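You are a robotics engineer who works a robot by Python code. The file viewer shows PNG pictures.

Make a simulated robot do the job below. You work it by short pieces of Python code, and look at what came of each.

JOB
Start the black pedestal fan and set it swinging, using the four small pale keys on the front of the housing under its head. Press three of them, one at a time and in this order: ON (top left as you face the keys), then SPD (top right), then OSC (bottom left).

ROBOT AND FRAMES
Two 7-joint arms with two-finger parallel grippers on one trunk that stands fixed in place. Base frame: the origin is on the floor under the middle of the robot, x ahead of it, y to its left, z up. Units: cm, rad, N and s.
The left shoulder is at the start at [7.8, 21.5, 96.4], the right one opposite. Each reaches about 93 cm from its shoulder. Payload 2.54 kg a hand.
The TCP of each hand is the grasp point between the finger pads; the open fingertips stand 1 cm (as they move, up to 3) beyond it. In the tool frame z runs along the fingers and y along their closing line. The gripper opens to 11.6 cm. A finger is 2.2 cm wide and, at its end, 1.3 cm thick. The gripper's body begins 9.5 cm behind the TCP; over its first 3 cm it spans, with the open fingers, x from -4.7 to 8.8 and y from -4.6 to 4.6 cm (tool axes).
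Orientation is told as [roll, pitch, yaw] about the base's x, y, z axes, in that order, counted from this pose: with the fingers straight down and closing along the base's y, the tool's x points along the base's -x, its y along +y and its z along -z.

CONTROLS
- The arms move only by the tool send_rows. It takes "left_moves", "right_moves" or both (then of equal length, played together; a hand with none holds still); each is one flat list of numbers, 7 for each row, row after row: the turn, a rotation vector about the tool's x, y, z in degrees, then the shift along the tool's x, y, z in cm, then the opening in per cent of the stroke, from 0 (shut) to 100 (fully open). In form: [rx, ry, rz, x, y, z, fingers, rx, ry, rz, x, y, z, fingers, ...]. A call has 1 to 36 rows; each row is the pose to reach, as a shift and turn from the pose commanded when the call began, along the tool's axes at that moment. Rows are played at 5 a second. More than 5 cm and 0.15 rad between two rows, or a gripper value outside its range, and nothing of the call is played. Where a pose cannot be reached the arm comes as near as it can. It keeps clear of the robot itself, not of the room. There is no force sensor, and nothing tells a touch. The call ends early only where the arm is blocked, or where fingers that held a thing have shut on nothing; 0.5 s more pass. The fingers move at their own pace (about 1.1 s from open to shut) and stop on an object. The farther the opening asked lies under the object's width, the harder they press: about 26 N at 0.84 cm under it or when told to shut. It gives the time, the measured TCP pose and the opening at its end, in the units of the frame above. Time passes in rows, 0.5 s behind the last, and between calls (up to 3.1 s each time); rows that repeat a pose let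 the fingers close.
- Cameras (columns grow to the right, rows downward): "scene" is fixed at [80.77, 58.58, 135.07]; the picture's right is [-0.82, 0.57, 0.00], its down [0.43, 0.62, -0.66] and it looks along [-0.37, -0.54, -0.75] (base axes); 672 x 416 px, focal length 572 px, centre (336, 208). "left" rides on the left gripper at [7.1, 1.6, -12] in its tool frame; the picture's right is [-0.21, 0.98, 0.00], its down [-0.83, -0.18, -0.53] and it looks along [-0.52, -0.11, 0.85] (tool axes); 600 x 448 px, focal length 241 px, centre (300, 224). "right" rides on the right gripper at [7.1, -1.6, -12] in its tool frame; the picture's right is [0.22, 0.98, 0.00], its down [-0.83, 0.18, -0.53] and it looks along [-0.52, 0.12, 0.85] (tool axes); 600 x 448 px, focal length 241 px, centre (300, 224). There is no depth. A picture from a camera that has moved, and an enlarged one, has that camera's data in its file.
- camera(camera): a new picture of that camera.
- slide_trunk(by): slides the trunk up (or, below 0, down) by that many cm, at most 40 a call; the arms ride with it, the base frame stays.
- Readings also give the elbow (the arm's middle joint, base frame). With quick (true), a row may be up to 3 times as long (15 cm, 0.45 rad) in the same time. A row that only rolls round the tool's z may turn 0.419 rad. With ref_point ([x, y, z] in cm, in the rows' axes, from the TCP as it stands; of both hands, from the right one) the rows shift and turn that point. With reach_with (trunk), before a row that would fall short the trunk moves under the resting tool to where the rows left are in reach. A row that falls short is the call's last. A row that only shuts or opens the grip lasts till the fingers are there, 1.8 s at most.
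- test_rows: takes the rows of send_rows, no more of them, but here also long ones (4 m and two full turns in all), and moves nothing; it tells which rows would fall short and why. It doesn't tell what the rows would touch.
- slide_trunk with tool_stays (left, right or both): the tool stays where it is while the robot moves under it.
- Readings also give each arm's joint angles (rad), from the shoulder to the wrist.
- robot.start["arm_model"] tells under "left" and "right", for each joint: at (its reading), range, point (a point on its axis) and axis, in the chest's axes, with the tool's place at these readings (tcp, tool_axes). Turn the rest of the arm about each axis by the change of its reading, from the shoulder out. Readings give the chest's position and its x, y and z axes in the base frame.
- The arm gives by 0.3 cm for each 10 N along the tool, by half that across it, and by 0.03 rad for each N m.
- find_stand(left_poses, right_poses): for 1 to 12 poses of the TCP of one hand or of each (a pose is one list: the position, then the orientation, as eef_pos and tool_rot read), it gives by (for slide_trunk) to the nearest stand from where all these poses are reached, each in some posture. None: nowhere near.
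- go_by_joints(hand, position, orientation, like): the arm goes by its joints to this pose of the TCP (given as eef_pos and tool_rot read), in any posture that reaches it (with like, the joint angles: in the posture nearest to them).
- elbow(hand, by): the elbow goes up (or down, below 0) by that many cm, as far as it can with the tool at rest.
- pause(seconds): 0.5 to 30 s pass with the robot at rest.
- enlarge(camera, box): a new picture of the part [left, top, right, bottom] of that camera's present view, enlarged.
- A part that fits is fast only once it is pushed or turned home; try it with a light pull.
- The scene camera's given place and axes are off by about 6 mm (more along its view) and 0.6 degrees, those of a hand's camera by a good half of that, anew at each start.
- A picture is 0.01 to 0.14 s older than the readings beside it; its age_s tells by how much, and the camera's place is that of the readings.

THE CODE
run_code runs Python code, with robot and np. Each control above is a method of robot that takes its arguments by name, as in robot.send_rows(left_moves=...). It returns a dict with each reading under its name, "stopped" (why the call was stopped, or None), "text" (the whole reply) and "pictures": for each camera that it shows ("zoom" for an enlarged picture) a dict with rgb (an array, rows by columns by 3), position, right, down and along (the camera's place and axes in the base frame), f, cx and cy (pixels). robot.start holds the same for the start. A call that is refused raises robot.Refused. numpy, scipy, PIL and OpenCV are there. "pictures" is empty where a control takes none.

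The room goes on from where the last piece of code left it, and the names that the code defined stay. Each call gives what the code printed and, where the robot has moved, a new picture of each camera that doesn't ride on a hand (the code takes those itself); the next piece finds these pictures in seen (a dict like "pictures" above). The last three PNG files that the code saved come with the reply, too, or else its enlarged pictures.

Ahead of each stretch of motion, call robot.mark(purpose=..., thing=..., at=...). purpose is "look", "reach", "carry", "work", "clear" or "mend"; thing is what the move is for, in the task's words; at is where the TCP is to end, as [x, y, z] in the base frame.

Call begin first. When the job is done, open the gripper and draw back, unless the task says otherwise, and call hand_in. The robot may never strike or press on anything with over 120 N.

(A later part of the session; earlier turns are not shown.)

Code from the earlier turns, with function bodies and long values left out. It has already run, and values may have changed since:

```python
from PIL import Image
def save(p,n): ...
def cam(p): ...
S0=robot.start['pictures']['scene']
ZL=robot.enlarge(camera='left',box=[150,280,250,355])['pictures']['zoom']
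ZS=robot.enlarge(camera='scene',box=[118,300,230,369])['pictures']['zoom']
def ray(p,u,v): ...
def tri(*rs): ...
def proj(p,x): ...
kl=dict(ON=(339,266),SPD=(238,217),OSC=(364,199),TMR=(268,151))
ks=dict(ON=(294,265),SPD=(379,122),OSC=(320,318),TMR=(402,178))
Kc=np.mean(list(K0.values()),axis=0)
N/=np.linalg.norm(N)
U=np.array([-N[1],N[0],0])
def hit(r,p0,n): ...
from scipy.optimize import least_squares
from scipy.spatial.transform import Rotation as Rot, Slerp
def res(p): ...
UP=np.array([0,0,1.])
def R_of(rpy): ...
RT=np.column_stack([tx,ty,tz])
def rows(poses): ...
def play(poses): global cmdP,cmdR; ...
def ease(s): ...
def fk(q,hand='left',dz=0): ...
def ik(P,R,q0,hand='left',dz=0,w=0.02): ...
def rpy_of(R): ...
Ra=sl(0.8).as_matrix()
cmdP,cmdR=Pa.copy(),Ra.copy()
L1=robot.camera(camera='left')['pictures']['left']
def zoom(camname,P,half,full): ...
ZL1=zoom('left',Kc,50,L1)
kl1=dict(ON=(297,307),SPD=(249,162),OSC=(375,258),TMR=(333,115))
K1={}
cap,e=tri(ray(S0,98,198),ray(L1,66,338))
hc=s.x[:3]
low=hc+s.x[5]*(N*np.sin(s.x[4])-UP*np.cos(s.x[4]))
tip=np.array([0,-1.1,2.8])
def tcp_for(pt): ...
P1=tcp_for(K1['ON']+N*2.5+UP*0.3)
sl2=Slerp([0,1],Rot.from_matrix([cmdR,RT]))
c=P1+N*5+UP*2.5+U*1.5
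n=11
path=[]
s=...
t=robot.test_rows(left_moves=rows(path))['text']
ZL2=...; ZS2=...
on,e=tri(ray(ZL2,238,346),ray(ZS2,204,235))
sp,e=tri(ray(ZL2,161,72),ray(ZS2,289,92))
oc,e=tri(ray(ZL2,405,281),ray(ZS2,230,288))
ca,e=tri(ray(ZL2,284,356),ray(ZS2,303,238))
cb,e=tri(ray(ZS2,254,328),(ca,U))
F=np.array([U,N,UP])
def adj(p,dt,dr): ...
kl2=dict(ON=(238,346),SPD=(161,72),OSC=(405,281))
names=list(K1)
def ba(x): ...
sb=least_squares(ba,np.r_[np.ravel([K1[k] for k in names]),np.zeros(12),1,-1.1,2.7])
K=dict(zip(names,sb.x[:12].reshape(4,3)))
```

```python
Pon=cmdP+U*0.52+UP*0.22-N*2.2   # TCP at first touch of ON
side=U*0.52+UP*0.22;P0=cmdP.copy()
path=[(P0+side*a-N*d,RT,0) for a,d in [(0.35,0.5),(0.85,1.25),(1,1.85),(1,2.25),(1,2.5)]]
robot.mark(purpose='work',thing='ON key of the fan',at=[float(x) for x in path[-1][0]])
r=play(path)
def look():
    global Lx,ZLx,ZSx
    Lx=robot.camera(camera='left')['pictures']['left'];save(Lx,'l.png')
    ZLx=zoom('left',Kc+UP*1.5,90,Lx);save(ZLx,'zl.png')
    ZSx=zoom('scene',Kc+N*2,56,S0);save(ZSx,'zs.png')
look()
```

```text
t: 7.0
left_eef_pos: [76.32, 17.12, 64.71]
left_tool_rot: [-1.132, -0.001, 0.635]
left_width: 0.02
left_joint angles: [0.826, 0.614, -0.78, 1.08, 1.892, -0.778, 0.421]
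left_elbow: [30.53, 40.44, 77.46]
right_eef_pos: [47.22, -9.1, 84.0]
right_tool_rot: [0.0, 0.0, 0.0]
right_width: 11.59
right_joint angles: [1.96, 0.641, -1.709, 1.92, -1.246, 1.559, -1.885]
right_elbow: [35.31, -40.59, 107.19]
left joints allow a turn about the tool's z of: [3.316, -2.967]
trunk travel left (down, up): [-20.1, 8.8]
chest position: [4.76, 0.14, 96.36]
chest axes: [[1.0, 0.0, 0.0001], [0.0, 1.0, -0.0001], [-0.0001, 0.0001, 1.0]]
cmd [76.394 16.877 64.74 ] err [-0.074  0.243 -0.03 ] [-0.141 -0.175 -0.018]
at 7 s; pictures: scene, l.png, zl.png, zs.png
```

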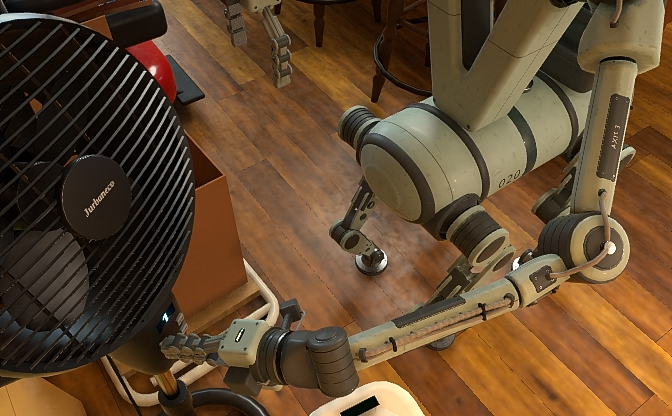

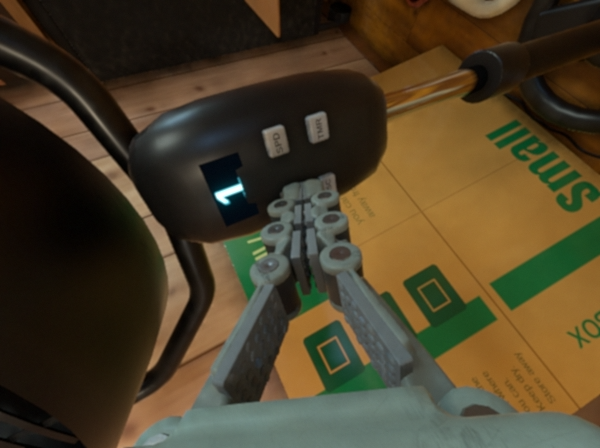

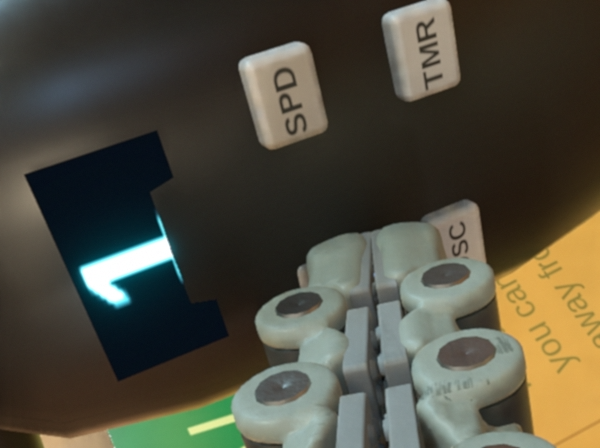

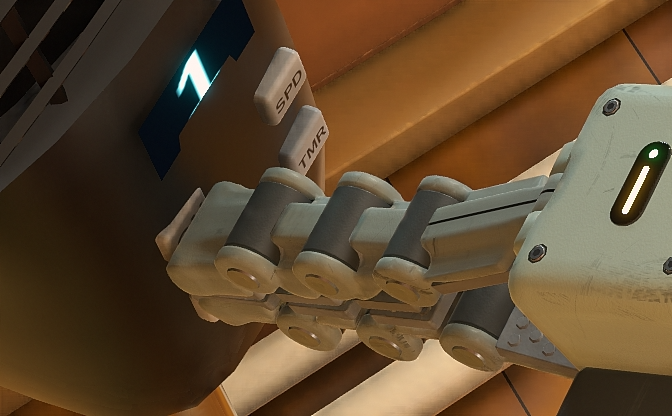

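```python
Ppress={k:cmdP+K[k]-K['ON'] for k in K}
def hop(key):
    a=cmdP.copy();b=Ppress[key]
    robot.mark(purpose='work',thing=key+' key of the fan',at=[float(x) for x in b])
    return play([(a+(b-a)*s+N*d,RT,0) for s,d in [(0,0.6),(0.05,1.4),(0.3,1.9),(0.65,1.9),(0.92,1.55),(1,1.05),(1,0.6),(1,0.25),(1,0)]])
r=hop('SPD');look()
```

```text
t: 9.3
left_eef_pos: [73.15, 14.82, 64.61]
left_tool_rot: [-1.131, 0.0, 0.635]
left_width: 0.02
left_joint angles: [0.757, 0.675, -0.805, 1.269, 1.824, -0.695, 0.55]
left_elbow: [28.11, 42.32, 76.9]
right_eef_pos: [47.22, -9.1, 84.0]
right_tool_rot: [0.0, 0.0, 0.0]
right_width: 11.59
right_joint angles: [1.96, 0.641, -1.709, 1.92, -1.246, 1.559, -1.885]
right_elbow: [35.31, -40.59, 107.19]
left joints allow a turn about the tool's z of: [3.491, -2.967]
trunk travel left (down, up): [-20.1, 8.8]
chest position: [4.75, 0.14, 96.36]
chest axes: [[1.0, 0.0, 0.0001], [0.0, 1.0, -0.0001], [-0.0001, 0.0001, 1.0]]
cmd [73.259 14.609 64.715] err [-0.109  0.211 -0.105] [-0.198 -0.15  -0.07 ]
at 10 s; pictures: scene, l.png, zl.png, zs.png
```

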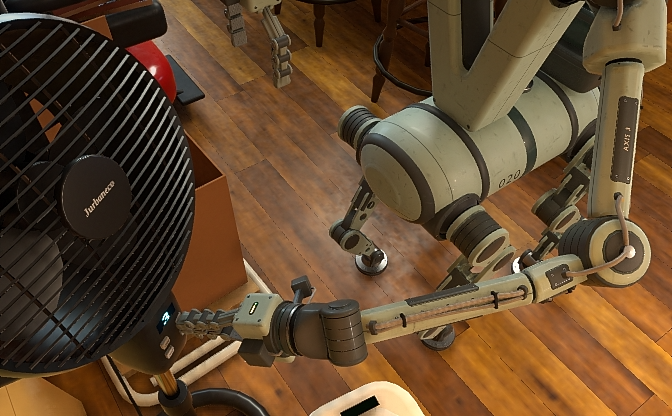

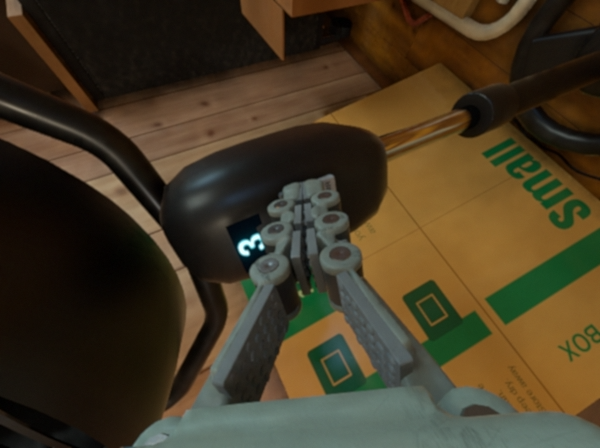

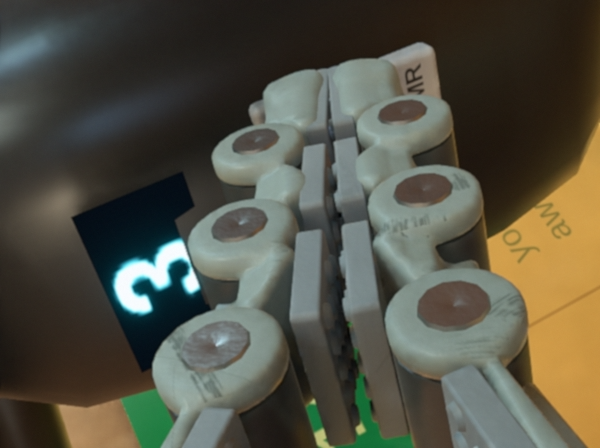

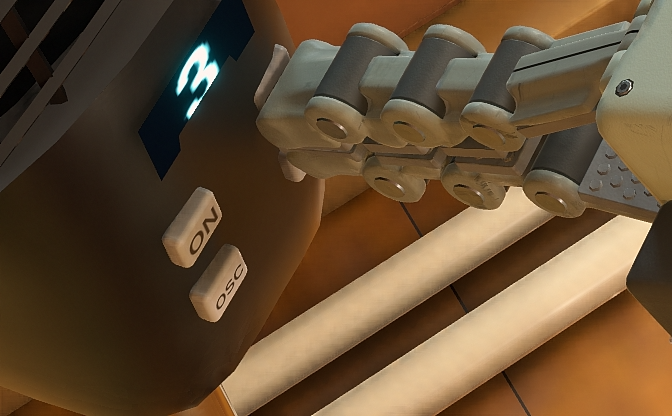

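```python
r=hop('OSC');look()
```

```text
t: 11.7
left_eef_pos: [76.28, 16.95, 62.02]
left_tool_rot: [-1.131, 0.0, 0.634]
left_width: 0.02
left_joint angles: [0.791, 0.569, -0.738, 1.011, 1.895, -0.794, 0.337]
left_elbow: [30.36, 39.3, 76.12]
right_eef_pos: [47.22, -9.1, 84.0]
right_tool_rot: [0.0, 0.0, -0.002]
right_width: 11.59
right_joint angles: [1.96, 0.641, -1.709, 1.92, -1.246, 1.559, -1.885]
right_elbow: [35.31, -40.59, 107.19]
left joints allow a turn about the tool's z of: [3.316, -2.793]
trunk travel left (down, up): [-20.1, 8.8]
chest position: [4.75, 0.14, 96.36]
chest axes: [[1.0, 0.0, 0.0001], [0.0, 1.0, -0.0001], [-0.0001, 0.0001, 1.0]]
cmd [76.372 16.842 62.007] err [-0.092  0.108  0.013] [-0.198 -0.098 -0.046]
at 12 s; pictures: scene, l.png, zl.png, zs.png
```

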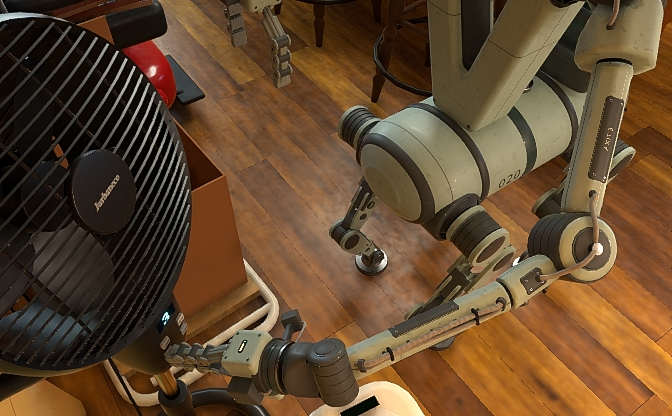

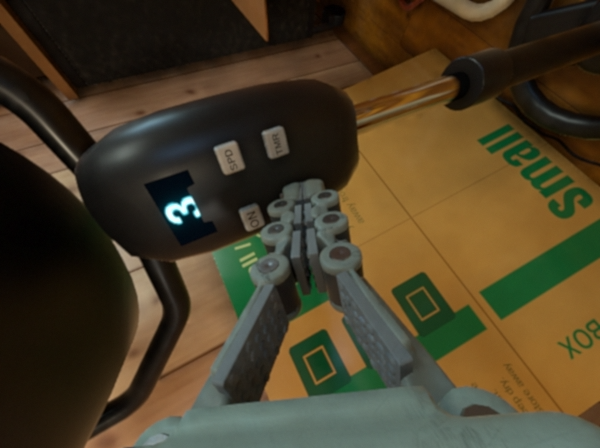

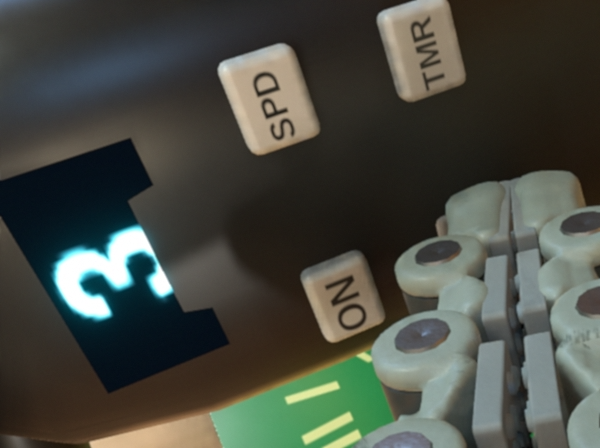

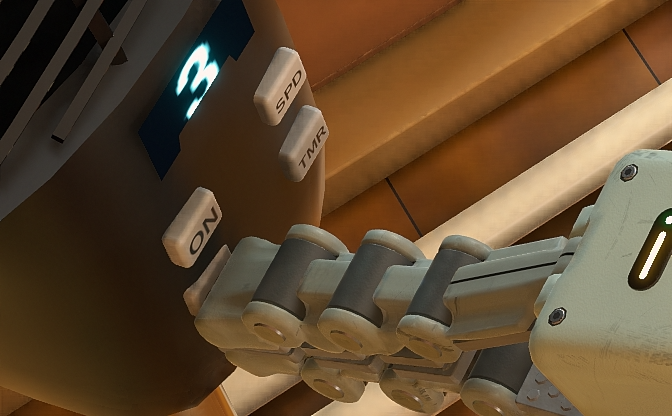

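```python
Pe=np.array([55.,26.,76.]);P0=cmdP.copy();c1=P0+N*7+UP*1.0;c2=Pe+np.array([8,-1,-5.])
sl3=Slerp([0,1],Rot.from_matrix([RT,Ra]));n=12;path=[]
for i in range(1,n+1):
    s=ease(i/n)
    path.append(((1-s)**3*P0+3*s*(1-s)**2*c1+3*s*s*(1-s)*c2+s**3*Pe,sl3(s*s).as_matrix(),float(np.clip((i-5)*20,0,100))))
t=robot.test_rows(left_moves=rows(path))['text'];print(t)
if 'would fall short' not in t:
    robot.mark(purpose='clear',thing='fan keys',at=[float(x) for x in Pe])
    r=play(path);look()
```

```text
every row is in reach
t: 16.9
left_eef_pos: [55.04, 26.05, 76.02]
left_tool_rot: [-0.913, -0.058, 0.513]
left_width: 11.62
left_joint angles: [0.597, 1.361, -0.66, 1.918, 1.977, -0.833, 0.723]
left_elbow: [13.75, 55.76, 90.55]
right_eef_pos: [47.23, -9.1, 83.99]
right_tool_rot: [0.0, 0.0, 0.0]
right_width: 11.59
right_joint angles: [1.958, 0.641, -1.709, 1.922, -1.248, 1.557, -1.883]
right_elbow: [34.89, -40.59, 107.49]
left joints allow a turn about the tool's z of: [3.84, -2.269]
trunk travel left (down, up): [-20.1, 8.8]
chest position: [4.8, 0.03, 96.53]
chest axes: [[1.0, 0.0, 0.0], [0.0, 1.0, 0.0], [0.0, 0.0, 1.0]]
cmd [55. 26. 76.] err [0.04 0.05 0.02] [ 0.07   0.011 -0.056]
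at 17 s; pictures: scene, l.png, zl.png, zs.png
```

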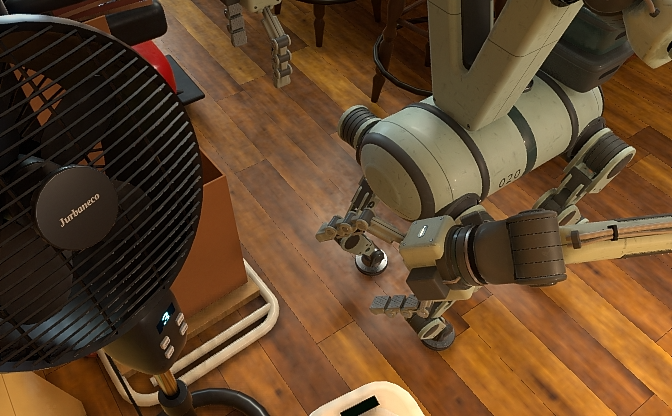

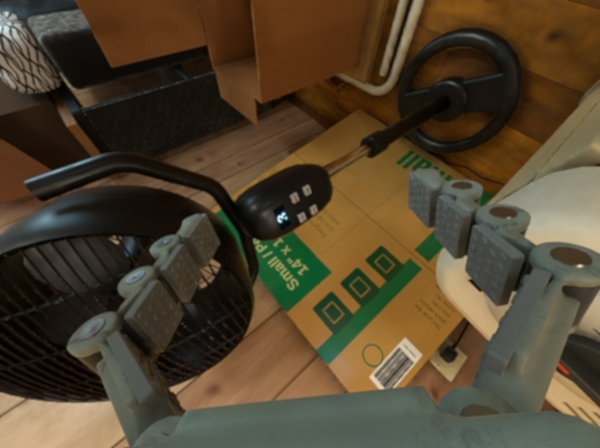

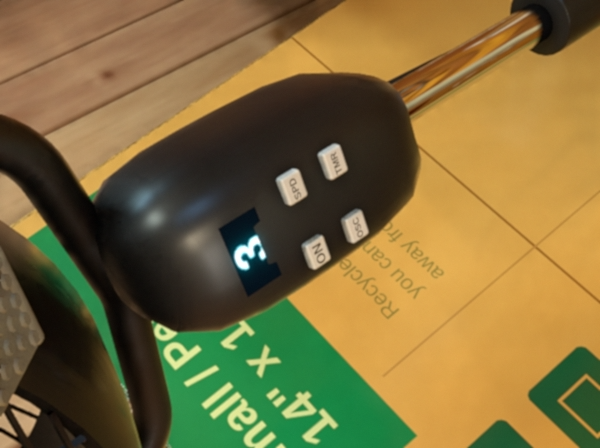

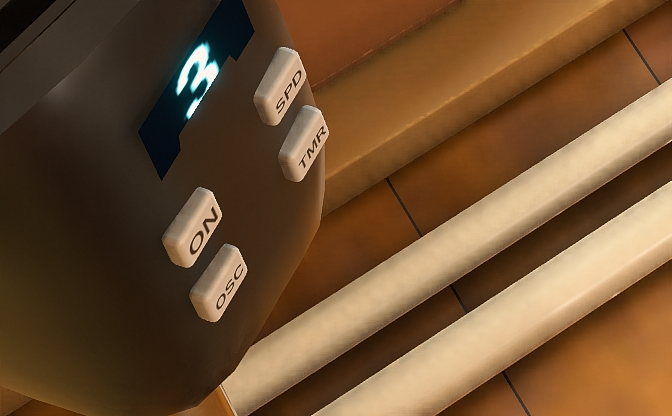

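```python
ims=[robot.camera(camera='scene')['pictures']['scene']['rgb'][:,:300]]
robot.pause(seconds=1.0)
ims.append(robot.camera(camera='scene')['pictures']['scene']['rgb'][:,:300])
Image.fromarray(np.hstack(ims)).save('seq.png')
```

```text
at 20 s; pictures: scene, seq.png
```

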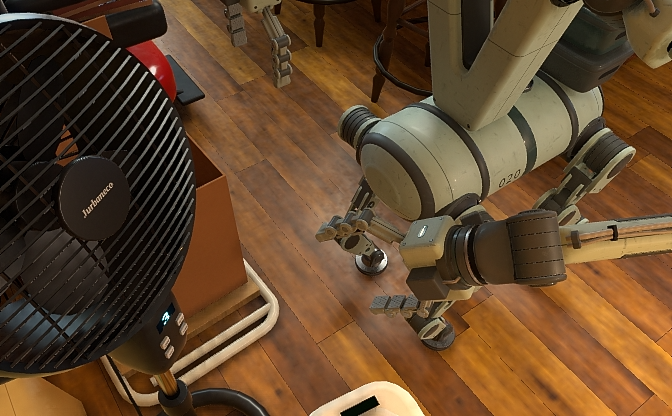

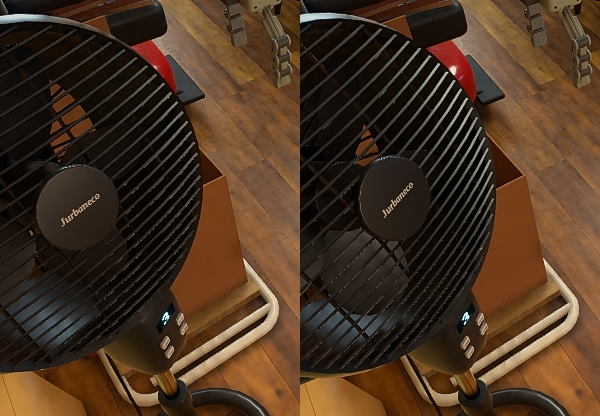

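Request:
hand_in()

```text
Handed in.
```

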